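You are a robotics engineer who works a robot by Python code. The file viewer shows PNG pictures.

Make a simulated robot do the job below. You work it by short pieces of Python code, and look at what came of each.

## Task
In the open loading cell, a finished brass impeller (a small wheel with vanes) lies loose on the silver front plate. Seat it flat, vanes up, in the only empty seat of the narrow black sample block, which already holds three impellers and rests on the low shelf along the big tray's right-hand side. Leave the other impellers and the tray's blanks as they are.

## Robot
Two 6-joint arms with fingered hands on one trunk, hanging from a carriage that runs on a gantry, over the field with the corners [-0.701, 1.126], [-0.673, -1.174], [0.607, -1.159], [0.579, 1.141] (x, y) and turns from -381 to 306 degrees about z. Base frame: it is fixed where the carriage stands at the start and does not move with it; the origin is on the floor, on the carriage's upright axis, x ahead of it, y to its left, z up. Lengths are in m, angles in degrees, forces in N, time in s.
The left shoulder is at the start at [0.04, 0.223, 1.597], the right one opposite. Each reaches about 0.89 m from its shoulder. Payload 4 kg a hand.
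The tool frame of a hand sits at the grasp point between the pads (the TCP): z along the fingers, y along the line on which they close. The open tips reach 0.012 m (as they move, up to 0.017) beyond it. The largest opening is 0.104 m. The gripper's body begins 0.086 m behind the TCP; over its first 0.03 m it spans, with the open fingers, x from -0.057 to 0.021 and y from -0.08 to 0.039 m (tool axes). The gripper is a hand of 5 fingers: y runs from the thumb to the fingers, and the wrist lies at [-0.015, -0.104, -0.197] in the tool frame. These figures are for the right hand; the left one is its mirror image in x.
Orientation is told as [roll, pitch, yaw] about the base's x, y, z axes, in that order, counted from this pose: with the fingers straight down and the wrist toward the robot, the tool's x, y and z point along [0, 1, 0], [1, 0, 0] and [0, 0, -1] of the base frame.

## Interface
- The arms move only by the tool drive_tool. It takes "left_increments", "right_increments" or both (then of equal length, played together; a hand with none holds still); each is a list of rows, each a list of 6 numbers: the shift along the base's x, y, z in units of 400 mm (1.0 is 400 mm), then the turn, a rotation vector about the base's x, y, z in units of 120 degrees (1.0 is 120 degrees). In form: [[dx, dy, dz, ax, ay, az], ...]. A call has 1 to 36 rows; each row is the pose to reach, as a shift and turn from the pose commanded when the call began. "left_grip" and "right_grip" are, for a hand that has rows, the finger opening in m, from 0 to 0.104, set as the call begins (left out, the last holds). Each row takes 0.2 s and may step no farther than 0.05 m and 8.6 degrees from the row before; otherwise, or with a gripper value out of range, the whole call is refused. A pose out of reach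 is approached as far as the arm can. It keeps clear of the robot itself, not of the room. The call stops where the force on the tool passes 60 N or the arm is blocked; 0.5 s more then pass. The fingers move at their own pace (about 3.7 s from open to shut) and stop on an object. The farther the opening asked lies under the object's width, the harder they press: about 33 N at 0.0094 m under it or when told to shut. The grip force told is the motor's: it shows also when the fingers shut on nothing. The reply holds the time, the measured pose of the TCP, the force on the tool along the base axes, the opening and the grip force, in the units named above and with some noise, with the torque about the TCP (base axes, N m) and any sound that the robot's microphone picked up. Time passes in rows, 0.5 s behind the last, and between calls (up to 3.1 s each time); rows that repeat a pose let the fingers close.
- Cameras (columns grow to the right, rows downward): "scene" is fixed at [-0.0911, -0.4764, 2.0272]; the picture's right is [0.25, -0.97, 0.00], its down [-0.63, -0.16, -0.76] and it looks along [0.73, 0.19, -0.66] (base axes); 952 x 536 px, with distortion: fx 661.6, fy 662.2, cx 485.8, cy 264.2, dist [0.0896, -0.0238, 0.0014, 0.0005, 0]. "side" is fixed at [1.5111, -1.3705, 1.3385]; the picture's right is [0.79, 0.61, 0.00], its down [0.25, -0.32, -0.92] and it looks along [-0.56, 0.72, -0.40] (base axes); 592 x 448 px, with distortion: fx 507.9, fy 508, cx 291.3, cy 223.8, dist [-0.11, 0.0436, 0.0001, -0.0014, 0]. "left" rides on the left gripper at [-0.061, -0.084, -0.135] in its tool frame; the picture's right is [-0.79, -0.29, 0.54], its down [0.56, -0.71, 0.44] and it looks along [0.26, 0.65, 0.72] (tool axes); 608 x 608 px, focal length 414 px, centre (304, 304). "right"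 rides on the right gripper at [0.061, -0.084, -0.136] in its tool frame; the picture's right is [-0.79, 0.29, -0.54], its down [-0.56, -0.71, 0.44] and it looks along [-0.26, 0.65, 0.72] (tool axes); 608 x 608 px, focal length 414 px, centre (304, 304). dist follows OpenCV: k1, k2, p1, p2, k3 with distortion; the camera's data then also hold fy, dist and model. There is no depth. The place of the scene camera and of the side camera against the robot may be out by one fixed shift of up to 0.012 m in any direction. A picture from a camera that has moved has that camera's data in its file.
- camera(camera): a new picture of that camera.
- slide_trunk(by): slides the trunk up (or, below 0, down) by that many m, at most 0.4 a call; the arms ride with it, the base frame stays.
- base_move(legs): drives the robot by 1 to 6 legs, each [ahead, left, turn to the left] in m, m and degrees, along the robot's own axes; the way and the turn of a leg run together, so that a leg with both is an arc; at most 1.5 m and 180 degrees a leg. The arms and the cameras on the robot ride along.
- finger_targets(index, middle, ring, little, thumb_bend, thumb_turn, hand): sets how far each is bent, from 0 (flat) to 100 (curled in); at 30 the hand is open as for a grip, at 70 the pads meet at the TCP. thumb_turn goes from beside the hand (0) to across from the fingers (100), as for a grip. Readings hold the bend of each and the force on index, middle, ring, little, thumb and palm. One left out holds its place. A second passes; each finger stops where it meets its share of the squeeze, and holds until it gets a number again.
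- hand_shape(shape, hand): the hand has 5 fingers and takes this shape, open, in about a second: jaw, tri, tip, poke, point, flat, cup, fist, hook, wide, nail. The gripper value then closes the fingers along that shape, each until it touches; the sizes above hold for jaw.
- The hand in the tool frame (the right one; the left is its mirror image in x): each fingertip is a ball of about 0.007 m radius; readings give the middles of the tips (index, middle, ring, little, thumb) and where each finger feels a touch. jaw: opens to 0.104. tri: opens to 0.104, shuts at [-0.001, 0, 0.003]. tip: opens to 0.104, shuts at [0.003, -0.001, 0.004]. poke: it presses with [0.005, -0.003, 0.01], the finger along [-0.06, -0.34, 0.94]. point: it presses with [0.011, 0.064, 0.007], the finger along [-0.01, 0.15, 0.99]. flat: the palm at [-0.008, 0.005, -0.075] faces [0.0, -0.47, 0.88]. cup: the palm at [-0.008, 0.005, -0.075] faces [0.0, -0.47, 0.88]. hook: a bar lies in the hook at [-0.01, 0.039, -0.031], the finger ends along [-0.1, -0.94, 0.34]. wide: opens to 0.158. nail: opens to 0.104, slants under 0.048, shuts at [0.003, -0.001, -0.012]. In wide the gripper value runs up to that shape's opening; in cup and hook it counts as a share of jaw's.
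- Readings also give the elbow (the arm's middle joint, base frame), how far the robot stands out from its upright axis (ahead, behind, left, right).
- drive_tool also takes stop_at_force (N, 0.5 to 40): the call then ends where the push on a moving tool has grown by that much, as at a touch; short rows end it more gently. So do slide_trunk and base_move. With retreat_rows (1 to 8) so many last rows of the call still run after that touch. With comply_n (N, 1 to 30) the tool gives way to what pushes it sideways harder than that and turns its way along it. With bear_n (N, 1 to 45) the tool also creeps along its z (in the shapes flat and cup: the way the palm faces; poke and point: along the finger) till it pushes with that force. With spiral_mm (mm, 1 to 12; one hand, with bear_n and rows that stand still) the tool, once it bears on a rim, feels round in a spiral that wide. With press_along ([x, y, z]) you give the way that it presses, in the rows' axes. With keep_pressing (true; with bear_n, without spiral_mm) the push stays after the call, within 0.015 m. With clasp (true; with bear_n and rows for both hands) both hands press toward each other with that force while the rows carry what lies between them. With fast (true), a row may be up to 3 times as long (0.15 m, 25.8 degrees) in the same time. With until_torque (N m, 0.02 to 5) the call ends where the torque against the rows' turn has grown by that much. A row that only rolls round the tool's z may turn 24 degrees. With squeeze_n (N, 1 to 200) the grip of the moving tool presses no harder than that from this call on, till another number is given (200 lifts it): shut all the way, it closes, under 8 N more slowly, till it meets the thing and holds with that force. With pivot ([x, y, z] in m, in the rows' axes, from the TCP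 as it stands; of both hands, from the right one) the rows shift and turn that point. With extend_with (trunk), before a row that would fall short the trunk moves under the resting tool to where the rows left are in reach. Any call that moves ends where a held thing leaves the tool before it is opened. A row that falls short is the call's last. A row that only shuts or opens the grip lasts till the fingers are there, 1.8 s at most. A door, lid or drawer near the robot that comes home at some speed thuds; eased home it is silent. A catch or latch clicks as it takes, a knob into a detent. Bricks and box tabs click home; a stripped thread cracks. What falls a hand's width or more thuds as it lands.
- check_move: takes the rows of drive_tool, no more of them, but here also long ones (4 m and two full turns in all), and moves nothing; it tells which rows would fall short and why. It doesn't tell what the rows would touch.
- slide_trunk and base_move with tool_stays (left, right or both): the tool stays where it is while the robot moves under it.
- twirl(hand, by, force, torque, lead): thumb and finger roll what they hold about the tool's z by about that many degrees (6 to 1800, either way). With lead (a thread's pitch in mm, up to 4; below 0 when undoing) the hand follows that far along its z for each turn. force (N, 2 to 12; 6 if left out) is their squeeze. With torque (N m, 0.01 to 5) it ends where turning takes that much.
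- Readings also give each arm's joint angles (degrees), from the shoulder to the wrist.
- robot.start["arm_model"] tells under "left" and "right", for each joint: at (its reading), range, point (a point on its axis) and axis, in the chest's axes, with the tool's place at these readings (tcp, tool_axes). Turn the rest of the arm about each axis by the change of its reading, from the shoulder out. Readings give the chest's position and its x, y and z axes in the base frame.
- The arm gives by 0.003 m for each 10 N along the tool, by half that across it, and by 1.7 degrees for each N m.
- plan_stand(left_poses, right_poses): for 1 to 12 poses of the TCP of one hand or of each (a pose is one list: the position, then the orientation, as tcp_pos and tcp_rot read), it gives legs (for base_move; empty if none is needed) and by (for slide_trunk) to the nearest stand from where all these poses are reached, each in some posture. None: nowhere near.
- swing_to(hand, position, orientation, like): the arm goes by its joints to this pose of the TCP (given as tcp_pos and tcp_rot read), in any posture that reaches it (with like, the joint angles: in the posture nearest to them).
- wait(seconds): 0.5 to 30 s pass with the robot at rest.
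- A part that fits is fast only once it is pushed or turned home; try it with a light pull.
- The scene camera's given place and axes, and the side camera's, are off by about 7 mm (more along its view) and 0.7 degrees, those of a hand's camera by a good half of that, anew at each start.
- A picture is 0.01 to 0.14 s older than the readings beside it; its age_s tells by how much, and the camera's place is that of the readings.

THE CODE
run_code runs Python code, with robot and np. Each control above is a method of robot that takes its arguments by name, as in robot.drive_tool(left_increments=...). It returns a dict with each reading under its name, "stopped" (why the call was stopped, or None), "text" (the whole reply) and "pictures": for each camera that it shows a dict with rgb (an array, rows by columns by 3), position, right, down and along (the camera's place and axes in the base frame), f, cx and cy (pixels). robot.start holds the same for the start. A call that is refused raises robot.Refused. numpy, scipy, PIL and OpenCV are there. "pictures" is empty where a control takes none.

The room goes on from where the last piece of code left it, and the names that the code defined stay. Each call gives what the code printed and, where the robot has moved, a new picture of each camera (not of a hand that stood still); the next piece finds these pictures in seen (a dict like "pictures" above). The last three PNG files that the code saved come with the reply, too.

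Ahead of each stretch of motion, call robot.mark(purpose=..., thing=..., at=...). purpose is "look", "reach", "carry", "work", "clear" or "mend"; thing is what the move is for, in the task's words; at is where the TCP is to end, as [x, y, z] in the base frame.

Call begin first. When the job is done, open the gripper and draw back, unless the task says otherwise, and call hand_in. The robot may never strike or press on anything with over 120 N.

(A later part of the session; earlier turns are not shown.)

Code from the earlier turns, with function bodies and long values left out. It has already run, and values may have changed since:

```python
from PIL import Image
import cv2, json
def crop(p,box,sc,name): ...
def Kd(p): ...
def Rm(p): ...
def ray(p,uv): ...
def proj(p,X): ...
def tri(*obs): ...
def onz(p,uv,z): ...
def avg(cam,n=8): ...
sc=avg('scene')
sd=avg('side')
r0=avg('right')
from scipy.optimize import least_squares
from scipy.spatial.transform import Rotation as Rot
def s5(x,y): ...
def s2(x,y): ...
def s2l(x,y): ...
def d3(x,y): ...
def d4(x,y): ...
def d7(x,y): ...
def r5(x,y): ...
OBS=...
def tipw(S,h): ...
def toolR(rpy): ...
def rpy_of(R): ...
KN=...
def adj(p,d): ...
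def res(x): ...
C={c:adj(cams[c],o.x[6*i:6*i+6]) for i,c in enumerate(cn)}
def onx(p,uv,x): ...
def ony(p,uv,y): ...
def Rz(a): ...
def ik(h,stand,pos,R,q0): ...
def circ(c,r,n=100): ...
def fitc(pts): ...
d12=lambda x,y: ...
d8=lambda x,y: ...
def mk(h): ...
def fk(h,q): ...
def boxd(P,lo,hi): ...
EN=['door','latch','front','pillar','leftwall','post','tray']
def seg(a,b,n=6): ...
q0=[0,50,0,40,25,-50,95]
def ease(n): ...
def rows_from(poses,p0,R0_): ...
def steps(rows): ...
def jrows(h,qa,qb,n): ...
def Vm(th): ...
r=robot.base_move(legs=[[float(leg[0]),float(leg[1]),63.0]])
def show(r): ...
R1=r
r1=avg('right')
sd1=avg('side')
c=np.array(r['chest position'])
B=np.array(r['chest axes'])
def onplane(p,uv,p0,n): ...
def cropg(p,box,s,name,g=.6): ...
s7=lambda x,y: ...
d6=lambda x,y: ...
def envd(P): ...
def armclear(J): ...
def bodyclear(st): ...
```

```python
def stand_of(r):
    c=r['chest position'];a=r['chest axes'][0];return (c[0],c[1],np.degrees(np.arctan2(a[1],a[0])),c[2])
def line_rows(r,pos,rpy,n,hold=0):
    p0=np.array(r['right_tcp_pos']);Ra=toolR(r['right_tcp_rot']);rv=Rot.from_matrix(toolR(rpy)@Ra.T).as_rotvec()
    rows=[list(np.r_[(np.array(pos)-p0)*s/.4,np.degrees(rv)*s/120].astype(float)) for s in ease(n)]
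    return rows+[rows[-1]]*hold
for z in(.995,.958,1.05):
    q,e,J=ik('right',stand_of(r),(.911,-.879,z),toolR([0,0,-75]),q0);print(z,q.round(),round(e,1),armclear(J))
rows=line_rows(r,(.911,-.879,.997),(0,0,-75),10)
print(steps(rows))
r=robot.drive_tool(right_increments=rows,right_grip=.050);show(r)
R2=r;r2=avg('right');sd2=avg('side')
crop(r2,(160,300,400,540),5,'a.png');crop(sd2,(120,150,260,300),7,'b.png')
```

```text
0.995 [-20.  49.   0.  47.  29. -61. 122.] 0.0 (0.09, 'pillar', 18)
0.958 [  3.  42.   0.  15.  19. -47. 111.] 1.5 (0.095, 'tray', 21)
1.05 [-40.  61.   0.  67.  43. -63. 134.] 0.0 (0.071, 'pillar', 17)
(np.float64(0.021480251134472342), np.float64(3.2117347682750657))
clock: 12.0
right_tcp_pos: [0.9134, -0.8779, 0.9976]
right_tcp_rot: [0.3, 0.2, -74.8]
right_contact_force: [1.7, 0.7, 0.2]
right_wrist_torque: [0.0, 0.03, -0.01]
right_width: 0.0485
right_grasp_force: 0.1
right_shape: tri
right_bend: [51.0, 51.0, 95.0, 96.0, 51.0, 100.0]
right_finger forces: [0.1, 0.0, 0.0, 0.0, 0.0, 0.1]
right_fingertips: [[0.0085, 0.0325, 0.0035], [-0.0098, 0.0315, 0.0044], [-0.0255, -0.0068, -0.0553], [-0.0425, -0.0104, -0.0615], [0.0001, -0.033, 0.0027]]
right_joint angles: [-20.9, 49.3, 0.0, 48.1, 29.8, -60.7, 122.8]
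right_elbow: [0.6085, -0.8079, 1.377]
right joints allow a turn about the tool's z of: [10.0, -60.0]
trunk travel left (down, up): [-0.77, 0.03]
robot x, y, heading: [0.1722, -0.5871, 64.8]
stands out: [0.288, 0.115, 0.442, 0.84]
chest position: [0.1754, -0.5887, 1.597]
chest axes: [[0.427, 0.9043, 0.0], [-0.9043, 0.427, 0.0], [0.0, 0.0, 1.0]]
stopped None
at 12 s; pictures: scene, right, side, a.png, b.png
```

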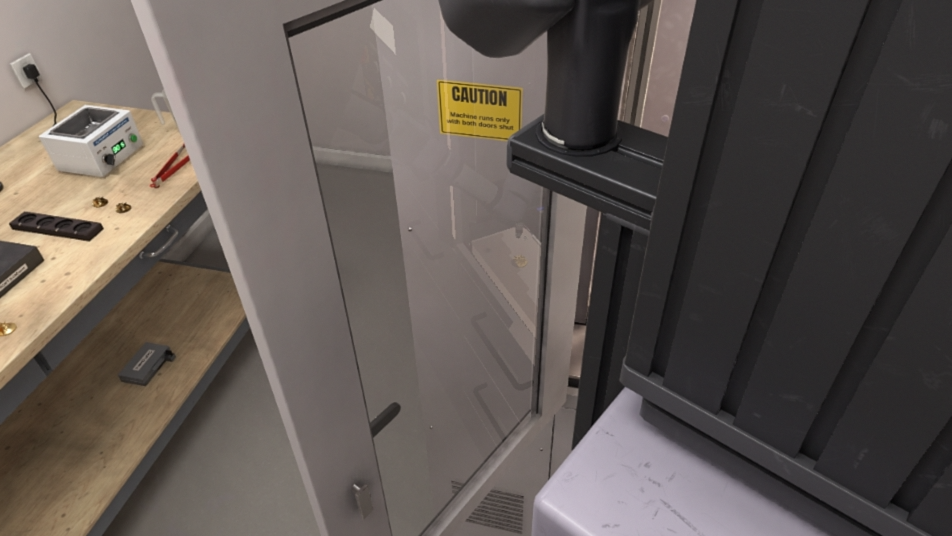

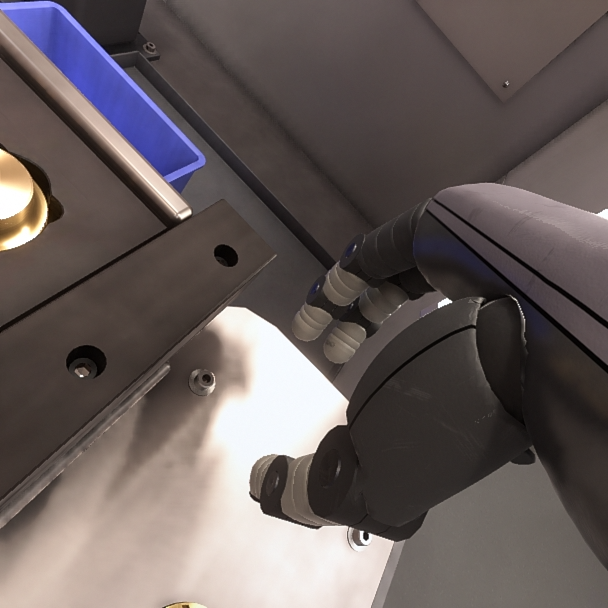

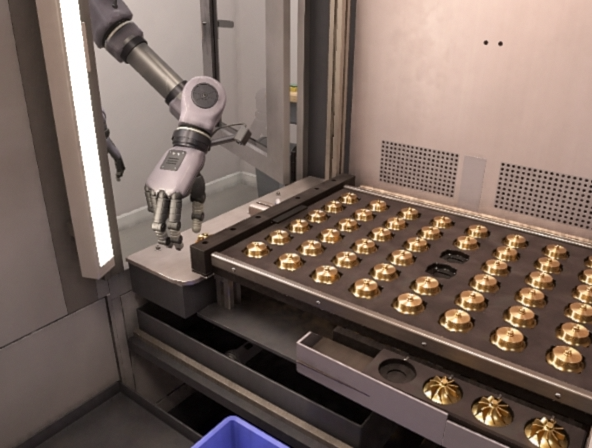

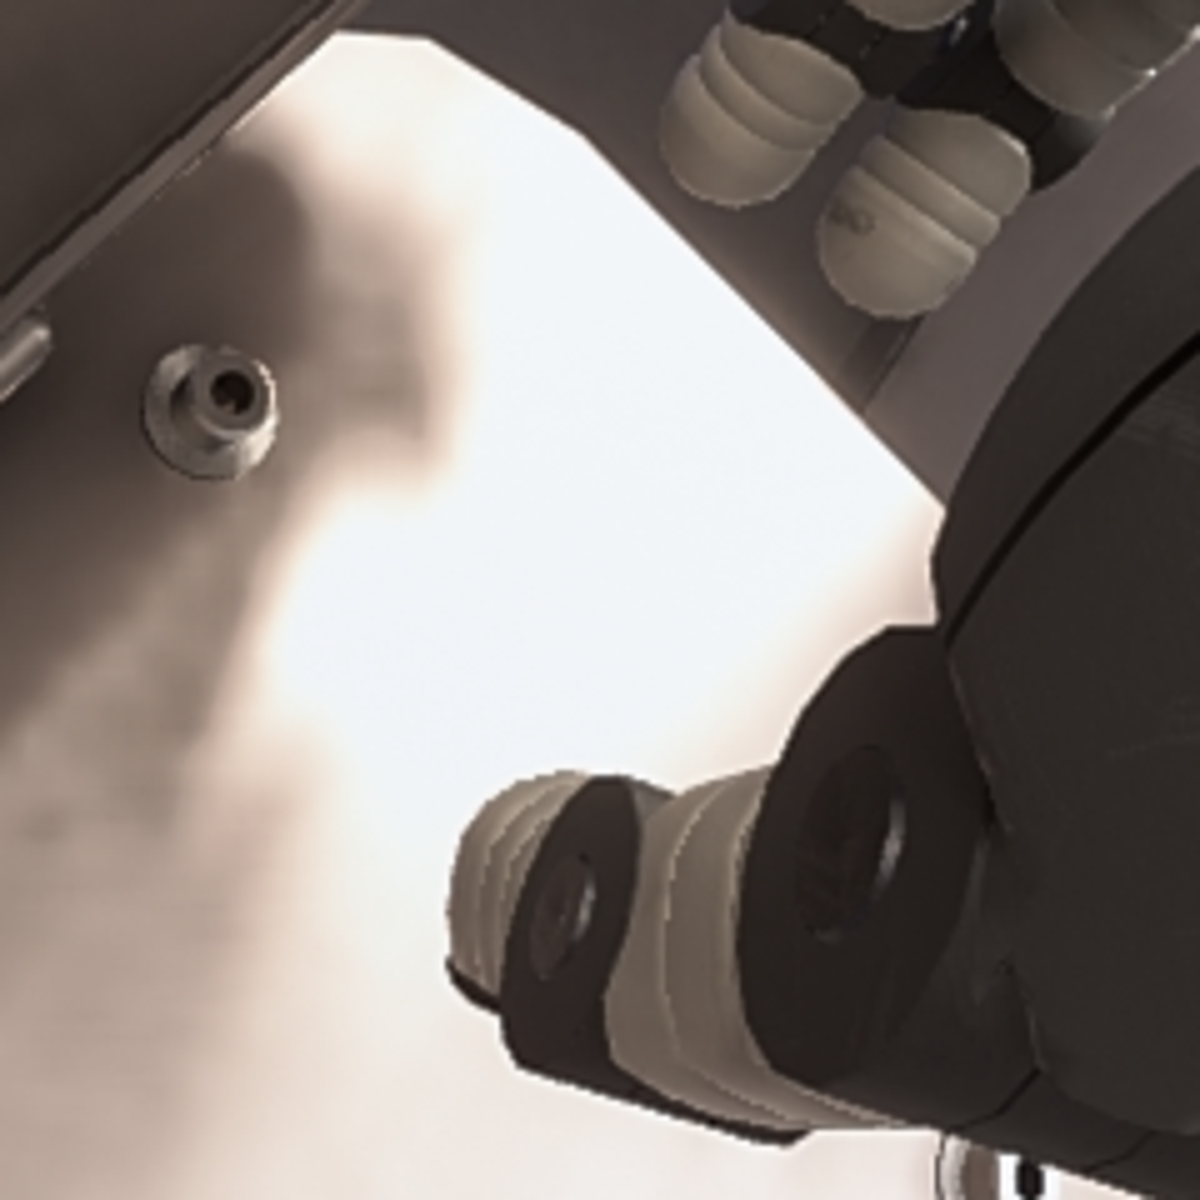

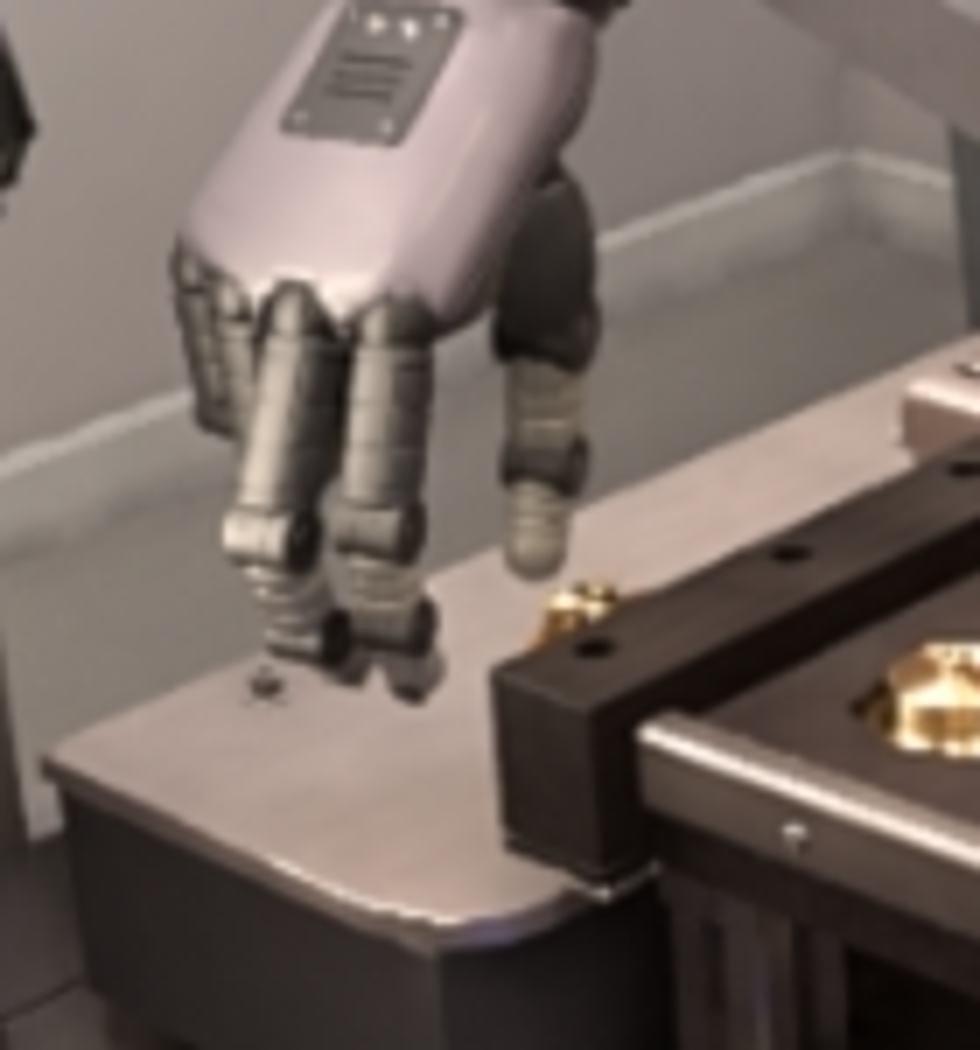

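```python
print(R2['text'][-400:])
r2b=avg('right');sd2b=avg('side');sc2=avg('scene')
crop(r2b,(140,570,230,608),14,'a.png');crop(sd2b,(180,215,230,255),22,'b.png')
im=Image.new('RGB',(1400,840))
for i,p in enumerate((sc,sc2)):
    a=p['rgb'][222:282,490:540].astype(float);a=np.clip((a-100)*3,0,255).astype(np.uint8)
    im.paste(Image.fromarray(a).resize((700,840),Image.BICUBIC),(700*i,0))
im.save('c.png')
print([onz(r2b,u,.947) for u in[(164,607),(185,602.5),(206,607)]])
```

```text
t angles: [-20.9, 49.3, 0.0, 48.1, 29.8, -60.7, 122.8]
right_elbow: [0.6085, -0.8079, 1.377]
right joints allow a turn about the tool's z of: [10.0, -60.0]
trunk travel left (down, up): [-0.77, 0.03]
robot x, y, heading: [0.1722, -0.5871, 64.8]
stands out: [0.288, 0.115, 0.442, 0.84]
chest position: [0.1754, -0.5887, 1.597]
chest axes: [[0.427, 0.9043, 0.0], [-0.9043, 0.427, 0.0], [0.0, 0.0, 1.0]]
[array([ 0.8927, -0.802 ,  0.947 ]), array([ 0.8869, -0.8074,  0.947 ]), array([ 0.8789, -0.8109,  0.947 ])]
at 12 s; pictures: a.png, b.png, c.png
```

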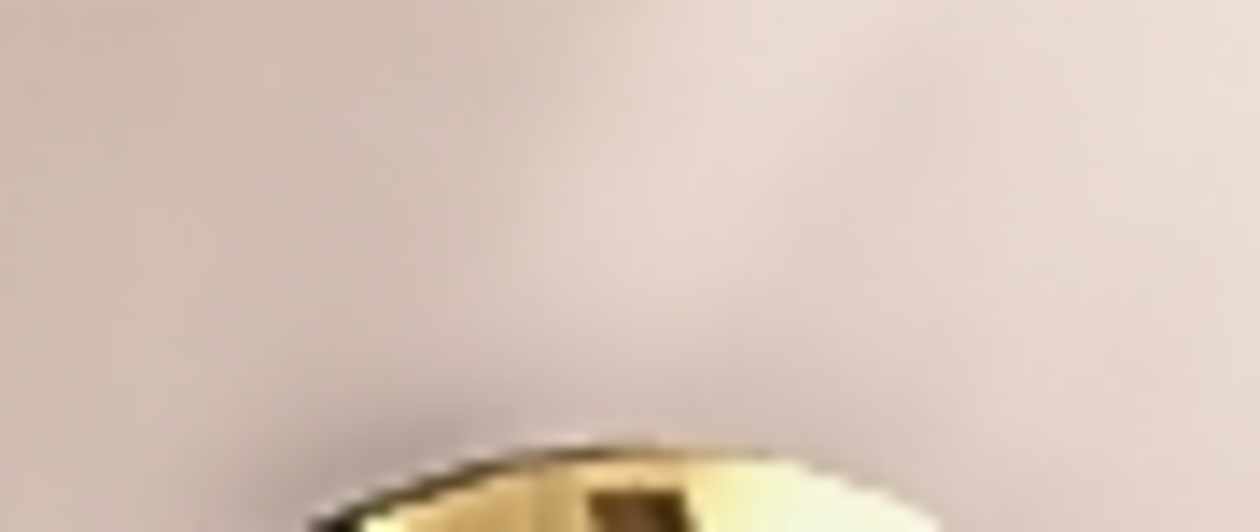

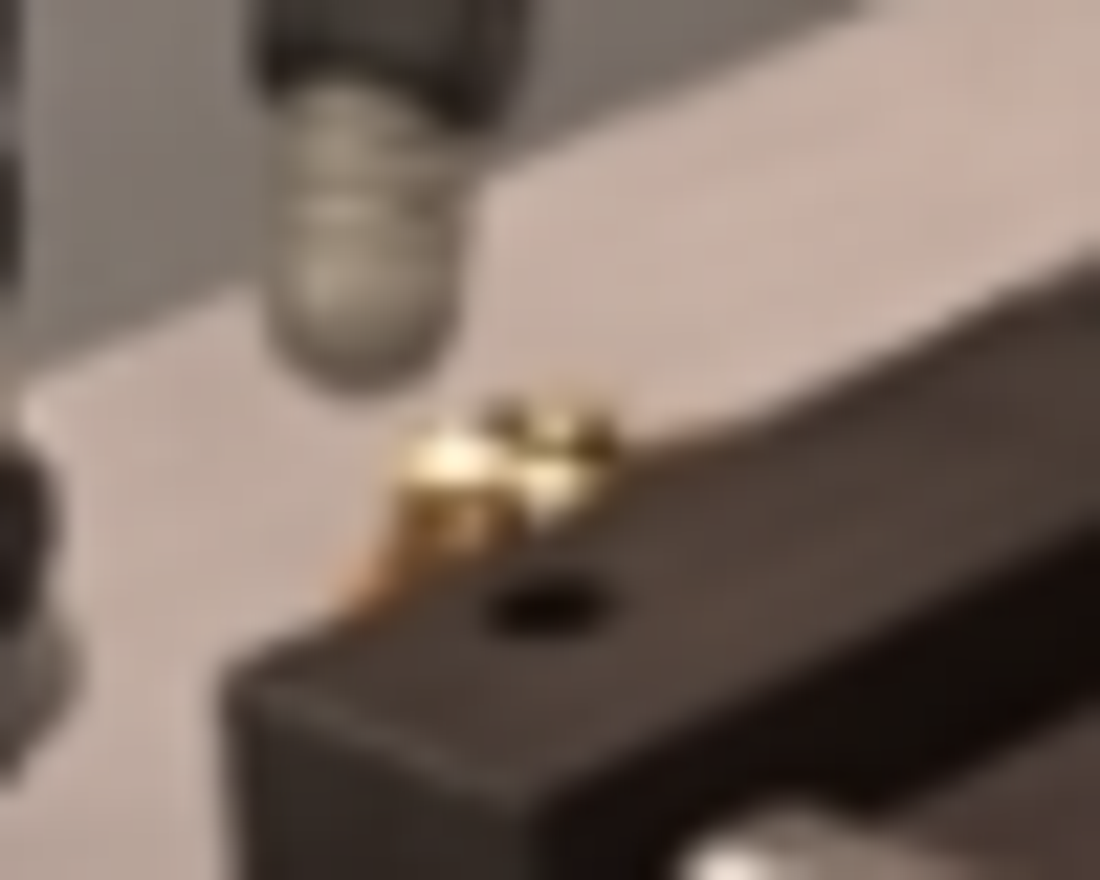

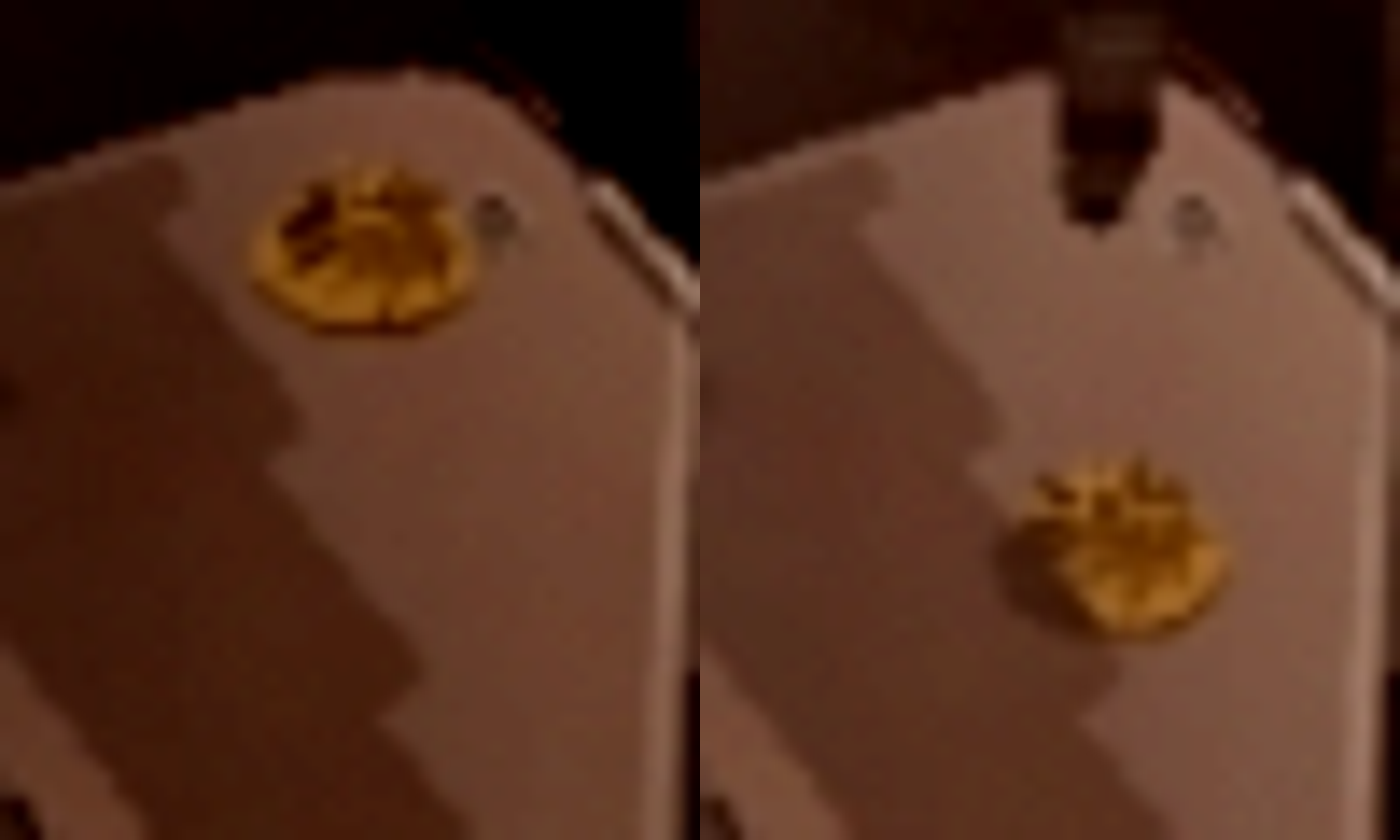

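```python
print('nose by side',onz(C['sd'],(180+555/22-.5,215+425/22-.5),.966))
for z in(.992,.958,1.05):
    q,e,J=ik('right',stand_of(r),(.876,-.790,z),toolR([0,0,-45]),q0);print(z,q.round(),round(e,1),armclear(J))
robot.mark(purpose='reach',thing='loose brass impeller',at=[.876,-.790,.960])
rows=line_rows(r,(.876,-.790,.992),(0,0,-45),9);print(steps(rows))
r=robot.drive_tool(right_increments=rows);show(r)
R3=r;r3=avg('right');sd3=avg('side')
crop(r3,(160,300,400,540),5,'a.png');crop(sd3,(140,140,280,290),7,'b.png')
```

```text
nose by side [ 0.8864 -0.8086  0.966 ]
0.992 [-34.  47.   0.  72.  13. -56. 122.] 0.0 (0.127, 'pillar', 17)
0.958 [-26.  41.   0.  62.   8. -52. 117.] 0.0 (0.135, 'tray', 21)
1.05 [-52.  63.   0.  87.  22. -57. 137.] 0.0 (0.092, 'pillar', 10)
(np.float64(0.015882662350122787), np.float64(4.946668436940991))
clock: 14.1
right_tcp_pos: [0.8748, -0.7886, 0.9907]
right_tcp_rot: [-0.2, -0.2, -45.0]
right_contact_force: [-0.2, 0.2, -0.2]
right_wrist_torque: [-0.01, 0.0, -0.01]
right_width: 0.0485
right_grasp_force: 0.1
right_shape: tri
right_bend: [51.0, 51.0, 95.0, 96.0, 51.0, 100.0]
right_finger forces: [0.0, 0.1, 0.0, 0.0, 0.1, 0.1]
right_fingertips: [[0.0085, 0.0325, 0.0035], [-0.0098, 0.0315, 0.0044], [-0.0255, -0.0068, -0.0553], [-0.0425, -0.0104, -0.0615], [0.0001, -0.033, 0.0027]]
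right_joint angles: [-34.6, 47.1, 0.0, 72.7, 12.4, -56.6, 122.1]
right_elbow: [0.5738, -0.8517, 1.3905]
right joints allow a turn about the tool's z of: [70.0, -50.0]
trunk travel left (down, up): [-0.77, 0.03]
robot x, y, heading: [0.1722, -0.5871, 64.8]
stands out: [0.288, 0.149, 0.442, 0.78]
chest position: [0.1753, -0.5887, 1.597]
chest axes: [[0.427, 0.9043, 0.0], [-0.9043, 0.427, 0.0001], [0.0001, 0.0, 1.0]]
stopped None
at 14 s; pictures: scene, right, side, a.png, b.png
```

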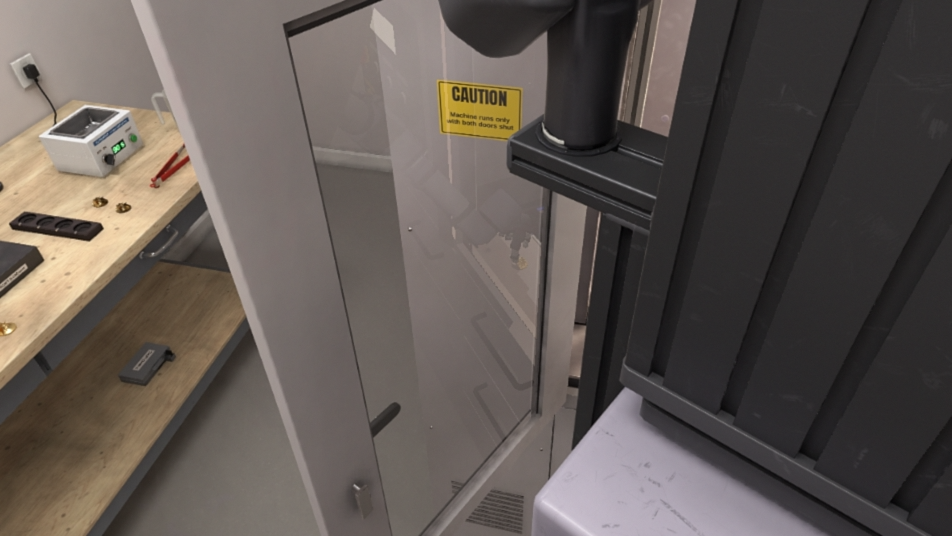

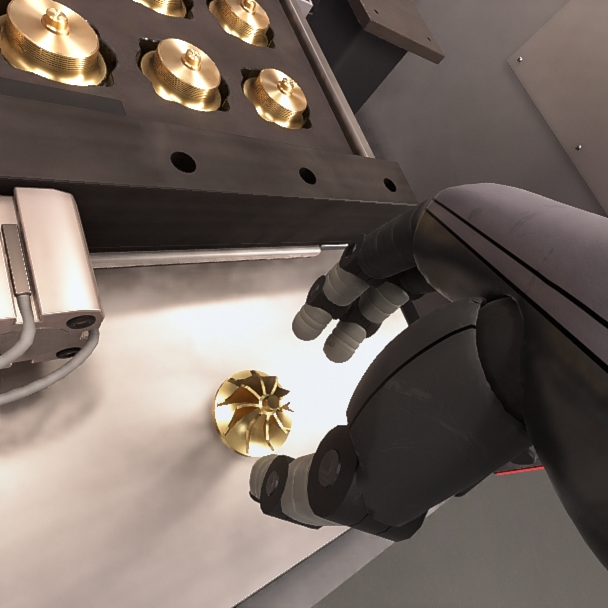

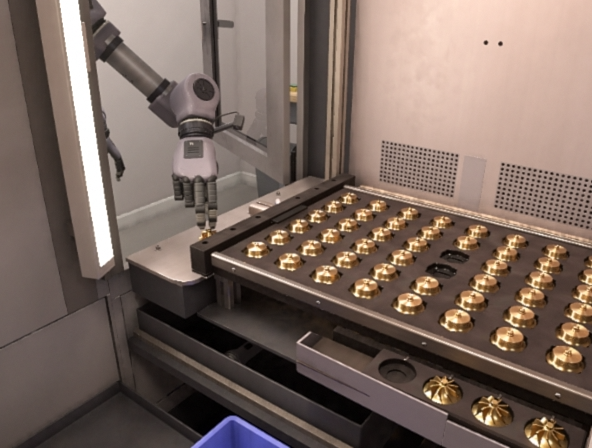

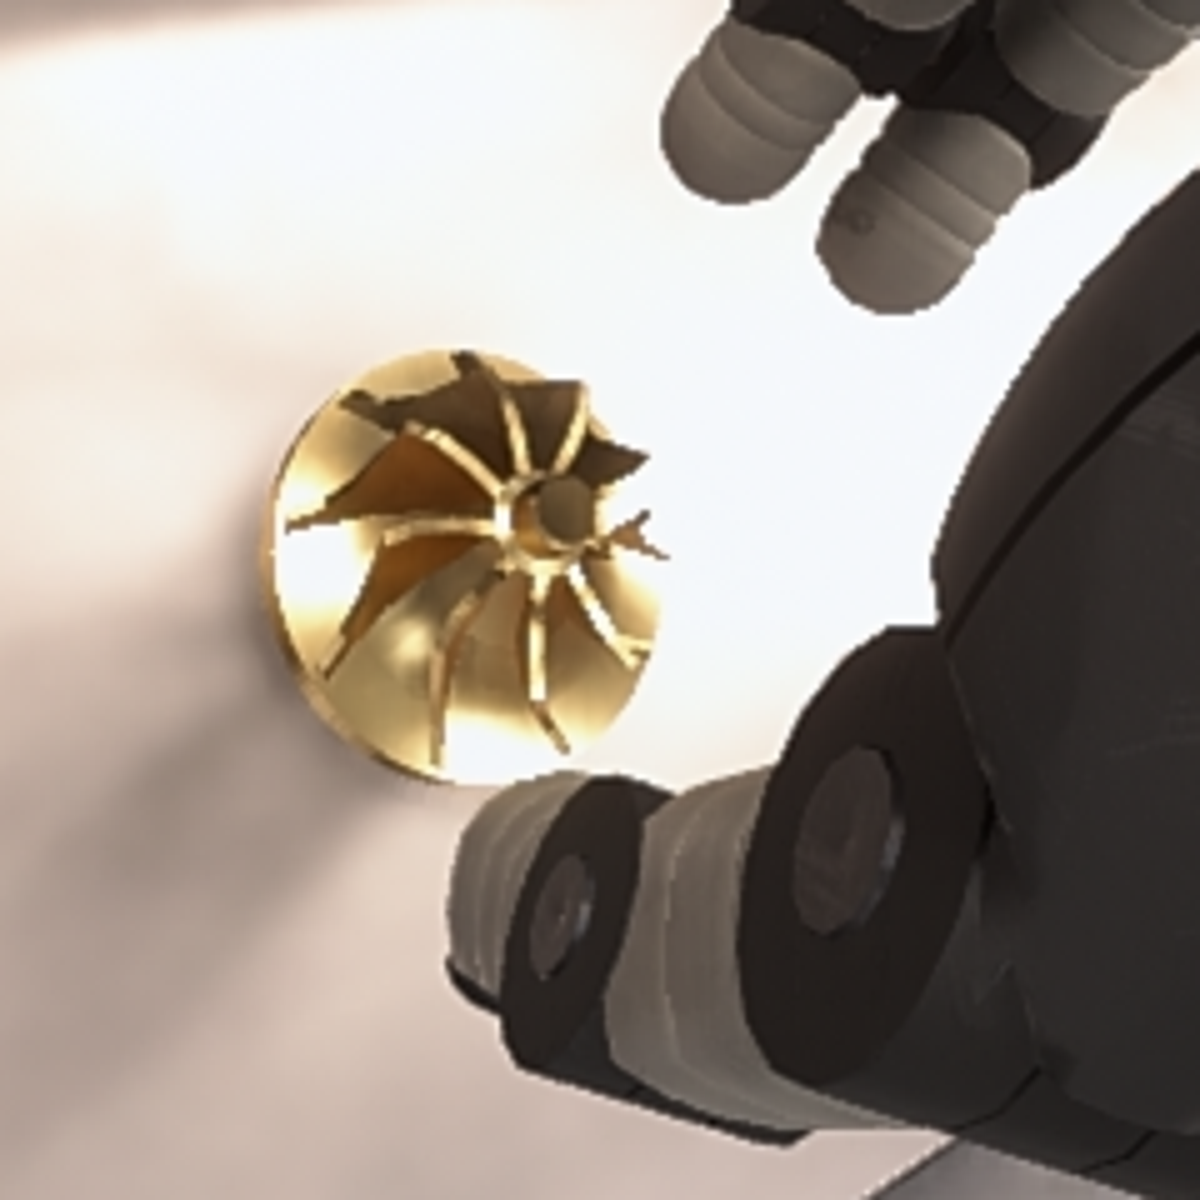

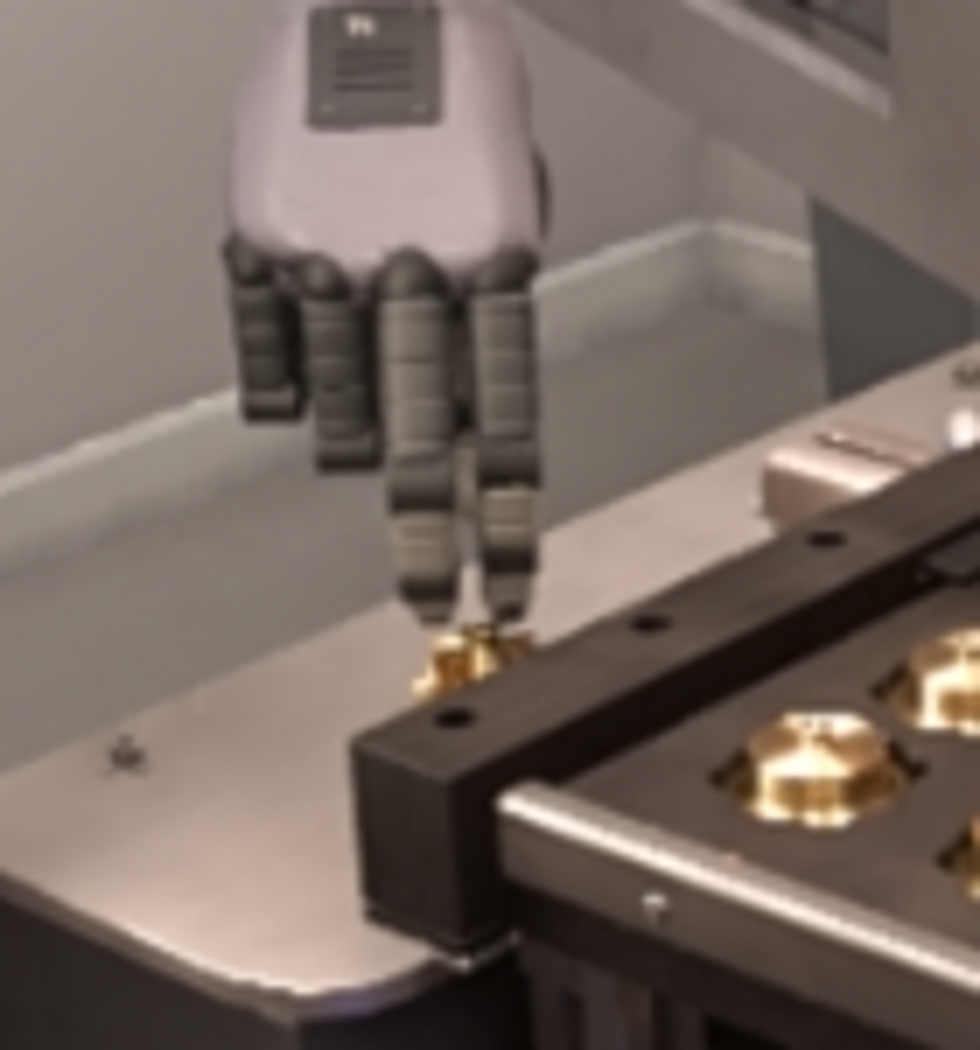

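```python
print([robot.camera(camera='right')['pictures']['right']['position'] for _ in range(3)])
def darkc(p,uv,w):
    x,y=map(int,uv);g=p['rgb'][y-w:y+w+1,x-w:x+w+1].astype(np.float32).mean(2);g=cv2.resize(g,None,fx=4,fy=4,interpolation=cv2.INTER_CUBIC)
    th=(np.percentile(g,3)+np.percentile(g,75))/2;m=(g<th).astype(np.uint8)
    cs,_=cv2.findContours(m,cv2.RETR_EXTERNAL,cv2.CHAIN_APPROX_NONE);cs=[c for c in cs if len(c)>10]
    c=min(cs,key=lambda c:np.linalg.norm(c[:,0].mean(0)-4*w));M=cv2.moments(cv2.convexHull(c))
    return (np.array([M['m10'],M['m01']])/M['m00']+.5)/4-.5+[x-w,y-w]
r6=lambda x,y:np.array([170+x/6-.5,210+y/6-.5]);q5=lambda x,y:np.array([160+x/5-.5,300+y/5-.5])
OBS['h1'].update(r1=r6(1039,158),r2=darkc(r2,(226,255),18),r3=darkc(r3,(391,185),11))
OBS['h2'].update(r1=r6(658,240),r2=darkc(r2,(86,362),26),r3=darkc(r3,(308,175),14))
OBS['h3'].update(r1=r6(134,352),r3=darkc(r3,(183,162),18))
for n in('h1','h2','h3'):print(OBS[n])
OBS['screw']['r2']=q5(1030,1185)
OBS['screwRB']={'sc':np.array([775+475/18-.5,350+278/18-.5]),'r2':q5(231,392)}
OBS['barc1']={'sc':s5(432,877),'sd':d7(492,320),'r2':np.array([276,256.])}
OBS['barc2']={'sc':s5(428,822),'sd':d7(588,361),'r2':np.array([223,198.])}
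e7=lambda x,y,ox,oy:np.array([ox+x/7-.5,oy+y/7-.5])
t1=tipw(R1,'right');t2=tipw(R2,'right');t3=tipw(R3,'right')
KN2=[(c,X,uv,1.5) for c,X,uv in KN]+[('sd',t1[0],e7(542,1153,150,20),.7),('sd',t1[1],e7(469,1151,150,20),.7),('sd',t2[4],e7(535,548,120,150),.6),('sd',t2[0],e7(414,672,120,150),.6),('sd',t2[1],e7(345,660,120,150),.8),
 ('r3',t3[0],q5(733,132),1.5),('r3',t3[1],q5(890,243),1.5)]
cams={'sc':sc,'sd':sd,'r0':r0,'r1':r1,'r2':r2,'r3':r3}
def hadj(p,m,e=np.zeros(6)):
    R=Rm(p).T;return adj(p,np.r_[R@m[:3],R@m[3:]]+e)
def BA():
    global C,MNT,XP
    names=list(OBS);hc=[c for c in cams if c[0]=='r'];n0=18+6*len(hc)
    X0=np.array([tri(*[(cams[c],uv) for c,uv in OBS[n].items()])[0] for n in names])
    def cc_(x):
        cc={'sc':adj(sc,x[:6]),'sd':adj(sd,x[6:12])}
        for i,c in enumerate(hc):cc[c]=hadj(cams[c],x[12:18],x[18+6*i:24+6*i])
        return cc
    def res(x):
        cc=cc_(x);X=dict(zip(names,x[n0:].reshape(-1,3)));r=[]
        for i,(a,b) in enumerate([(.008,.5),(.008,.5),(.003,.3)]+[(.0005,.1)]*len(hc)):
            r+=list(x[6*i:6*i+3]/a)+list(x[6*i+3:6*i+6]/np.radians(b))
        for n in names:
            for c,uv in OBS[n].items(): r+=list((proj(cc[c],X[n])[0]-uv)/.5)
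        for c,Xk,uv,s in KN2: r+=list((proj(cc[c],Xk)[0]-uv)/s)
        z=np.array([X[k][2] for k in['h%d'%i for i in range(1,7)]]);r+=list((z-z.mean())/.0003)
        z=np.array([X[i][2] for i in('screw','screwL','screwLB','screwRB')]);r+=list((z-z.mean())/.0005)
        return np.array(r)
    o=least_squares(res,np.r_[np.zeros(n0),X0.ravel()],loss='soft_l1',f_scale=2,x_scale=.001)
    C=cc_(o.x);MNT=o.x[12:18];XP=dict(zip(names,o.x[n0:].reshape(-1,3)))
    print(o.cost);print(o.x[:n0].reshape(-1,6))
    for n in names:print(n,XP[n])
    for c,Xk,uv,s in KN2[7:]:print(c,proj(C[c],Xk)[0]-uv)
BA()
rim=[(460,349),(400,358),(345,390),(300,440),(277,510),(278,580),(305,660),(360,735),(430,774),(590,738),(635,685),(658,620),(520,365)]
for z in(.944,.946,.948,.95):print(z,fitc([onz(C['r3'],q5(*u),z) for u in rim]))
for z in(.958,.96,.962,.964,.966,.968):print(z,fitc([onz(C['r3'],q5(*u),z) for u in [(410,428),(387,538),(441,650),(537,700),(637,665),(668,555),(648,455),(583,382),(497,378)]]),onz(C['r3'],q5(566,510),z))
```

```text
[array([ 0.8578, -0.6877,  1.1263]), array([ 0.8578, -0.6877,  1.1263]), array([ 0.8578, -0.6877,  1.1263])]
{'sc': array([815.1, 338.1]), 'sd': array([204.3571, 241.9286]), 'r1': array([342.6667, 235.8333]), 'r2': array([225.5837, 255.1721]), 'r3': array([389.5715, 184.6988])}
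{'sc': array([781.1, 332.9]), 'sd': array([232.2143, 228.5   ]), 'r1': array([279.1667, 249.5   ]), 'r2': array([ 86.3505, 360.695 ]), 'r3': array([307.2607, 175.5821])}
{'sc': array([747.9, 327.5]), 'sd': array([257.3571, 216.5   ]), 'r1': array([191.8333, 268.1667]), 'r3': array([182.9507, 161.8283])}
33.021323441779444
[[-0.0166  0.0022  0.0062  0.0079  0.0021 -0.0085]
 [ 0.0012 -0.0027  0.0149  0.0002 -0.0046 -0.0031]
 [-0.0017 -0.0011  0.0051 -0.0017 -0.0057  0.0029]
 [ 0.0001 -0.0001  0.0001  0.0001  0.0007 -0.0006]
 [-0.     -0.0001  0.0001 -0.0004 -0.     -0.0005]
 [-0.0006  0.0002 -0.0004  0.0008  0.0007 -0.0002]
 [ 0.0008  0.0003  0.0001  0.     -0.0015  0.0012]]
seat [ 1.3329 -0.939   0.9702]
screw [ 0.8331 -0.8769  0.9494]
pc [ 0.8136 -0.9326  0.9446]
h1 [ 0.9732 -0.8898  1.0056]
h2 [ 0.9727 -0.826   1.0055]
h3 [ 0.9717 -0.7619  1.0056]
h4 [ 0.9698 -0.6444  1.0056]
h5 [ 0.9693 -0.5799  1.0056]
h6 [ 0.9681 -0.5148  1.0057]
screwL [ 0.8285 -0.5277  0.9493]
screwLB [ 0.9393 -0.5269  0.9495]
shelfc [ 1.2118 -0.9669  0.9719]
e1 [ 1.2946 -0.672   0.9944]
e2 [ 1.2952 -0.7277  0.9943]
doorin [ 0.6682 -0.3794  0.9771]
screwRB [ 0.9431 -0.8763  0.9498]
barc1 [ 0.9604 -0.9101  1.0049]
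barc2 [ 0.9932 -0.9114  1.0047]
sd [-0.7926 -0.2927]
sd [-0.906  -0.0333]
sd [-0.0604  0.3143]
sd [-0.1296 -0.3643]
sd [ 0.5982 -0.3131]
r3 [-0.8228 -1.4574]
r3 [-1.9277  0.755 ]
0.944 (array([ 0.8792, -0.7931]), np.float64(0.02053140945426052), np.float64(0.0001617114613007211))
0.946 (array([ 0.879, -0.792]), np.float64(0.020301058755212816), np.float64(0.00015989715097586743))
0.948 (array([ 0.8788, -0.7908]), np.float64(0.020070708056135672), np.float64(0.0001580828406511263))
0.95 (array([ 0.8786, -0.7897]), np.float64(0.019840357357081225), np.float64(0.00015626853032631448))
0.958 (array([ 0.8784, -0.7916]), np.float64(0.014854429938947908), np.float64(0.00044192107377148313)) [ 0.8793 -0.7953  0.958 ]
0.96 (array([ 0.8782, -0.7904]), np.float64(0.014673567497000049), np.float64(0.0004365403944141442)) [ 0.879 -0.794  0.96 ]
0.962 (array([ 0.878 , -0.7891]), np.float64(0.014492705055066802), np.float64(0.00043115971505666093)) [ 0.8788 -0.7928  0.962 ]
0.964 (array([ 0.8778, -0.7879]), np.float64(0.014311842613156475), np.float64(0.0004257790356992625)) [ 0.8786 -0.7915  0.964 ]
0.966 (array([ 0.8776, -0.7867]), np.float64(0.014130980171214957), np.float64(0.0004203983563417358)) [ 0.8784 -0.7902  0.966 ]
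0.968 (array([ 0.8774, -0.7854]), np.float64(0.013950117729280823), np.float64(0.00041501767698431166)) [ 0.8782 -0.7889  0.968 ]
at 14 s; pictures: none, as the robot has not moved
```

```python
robot.mark(purpose='reach',thing='loose brass impeller',at=[.879,-.791,.959])
rows=line_rows(r,(.879,-.791,.959),(0,0,-45),6)
r=robot.drive_tool(right_increments=rows,stop_at_force=6);print(r['right_tcp_pos'],r['right_tcp_rot'],r['right_contact_force'],r['stopped'])
p=r['pictures']['right'] if 'right' in r['pictures'] else robot.camera(camera='right')['pictures']['right']
uv=proj(hadj(p,MNT),[.879,-.792,.95])[0].astype(int);patch=p['rgb'][uv[1]-25:uv[1]+25,uv[0]-25:uv[0]+25].astype(float)
brass=((patch[...,0]-patch[...,2])>30).mean();print('brass share',brass)
if r['stopped'] is None and brass>.5:
    r=robot.drive_tool(right_increments=[[0]*6]*4,right_grip=0.0,squeeze_n=10)
show(r)
R4=r;r4=avg('right');crop(r4,(180,280,420,520),5,'a.png')
```

```text
[0.8791, -0.7932, 0.9596] [-0.2, -0.2, -45.1] [-0.6, -0.6, 0.2] None
brass share 0.9772
clock: 18.6
right_tcp_pos: [0.8792, -0.7931, 0.96]
right_tcp_rot: [-0.2, -0.2, -45.1]
right_contact_force: [-0.8, 0.1, 0.9]
right_mean force: [0.02, 0.14, 0.36]
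right_wrist_torque: [-0.01, 0.02, -0.03]
right_width: 0.0236
right_grasp_force: 8.2
right_shape: tri
right_bend: [61.0, 59.0, 100.0, 100.0, 61.0, 100.0]
right_finger forces: [3.0, 4.6, 0.0, 0.0, 8.0, 0.0]
right_fingertips: [[0.0073, 0.0194, 0.0043], [-0.0098, 0.0205, 0.0039], [-0.0278, -0.0058, -0.0641], [-0.0422, -0.009, -0.0694], [-0.0001, -0.0204, 0.0028]]
right_touch: [[0.0048, 0.0148, 0.0055], [-0.0055, 0.0193, 0.012], -, -, [-0.0001, -0.016, 0.0042]]
right_joint angles: [-26.7, 41.9, 0.0, 61.8, 8.5, -52.0, 117.2]
right_elbow: [0.5624, -0.8237, 1.3545]
right joints allow a turn about the tool's z of: [50.0, -50.0]
trunk travel left (down, up): [-0.77, 0.03]
robot x, y, heading: [0.1722, -0.5871, 64.8]
stands out: [0.288, 0.127, 0.442, 0.778]
chest position: [0.1754, -0.5887, 1.597]
chest axes: [[0.427, 0.9043, 0.0], [-0.9043, 0.427, 0.0], [0.0, 0.0, 1.0]]
stopped None
at 19 s; pictures: scene, right, side, a.png
```

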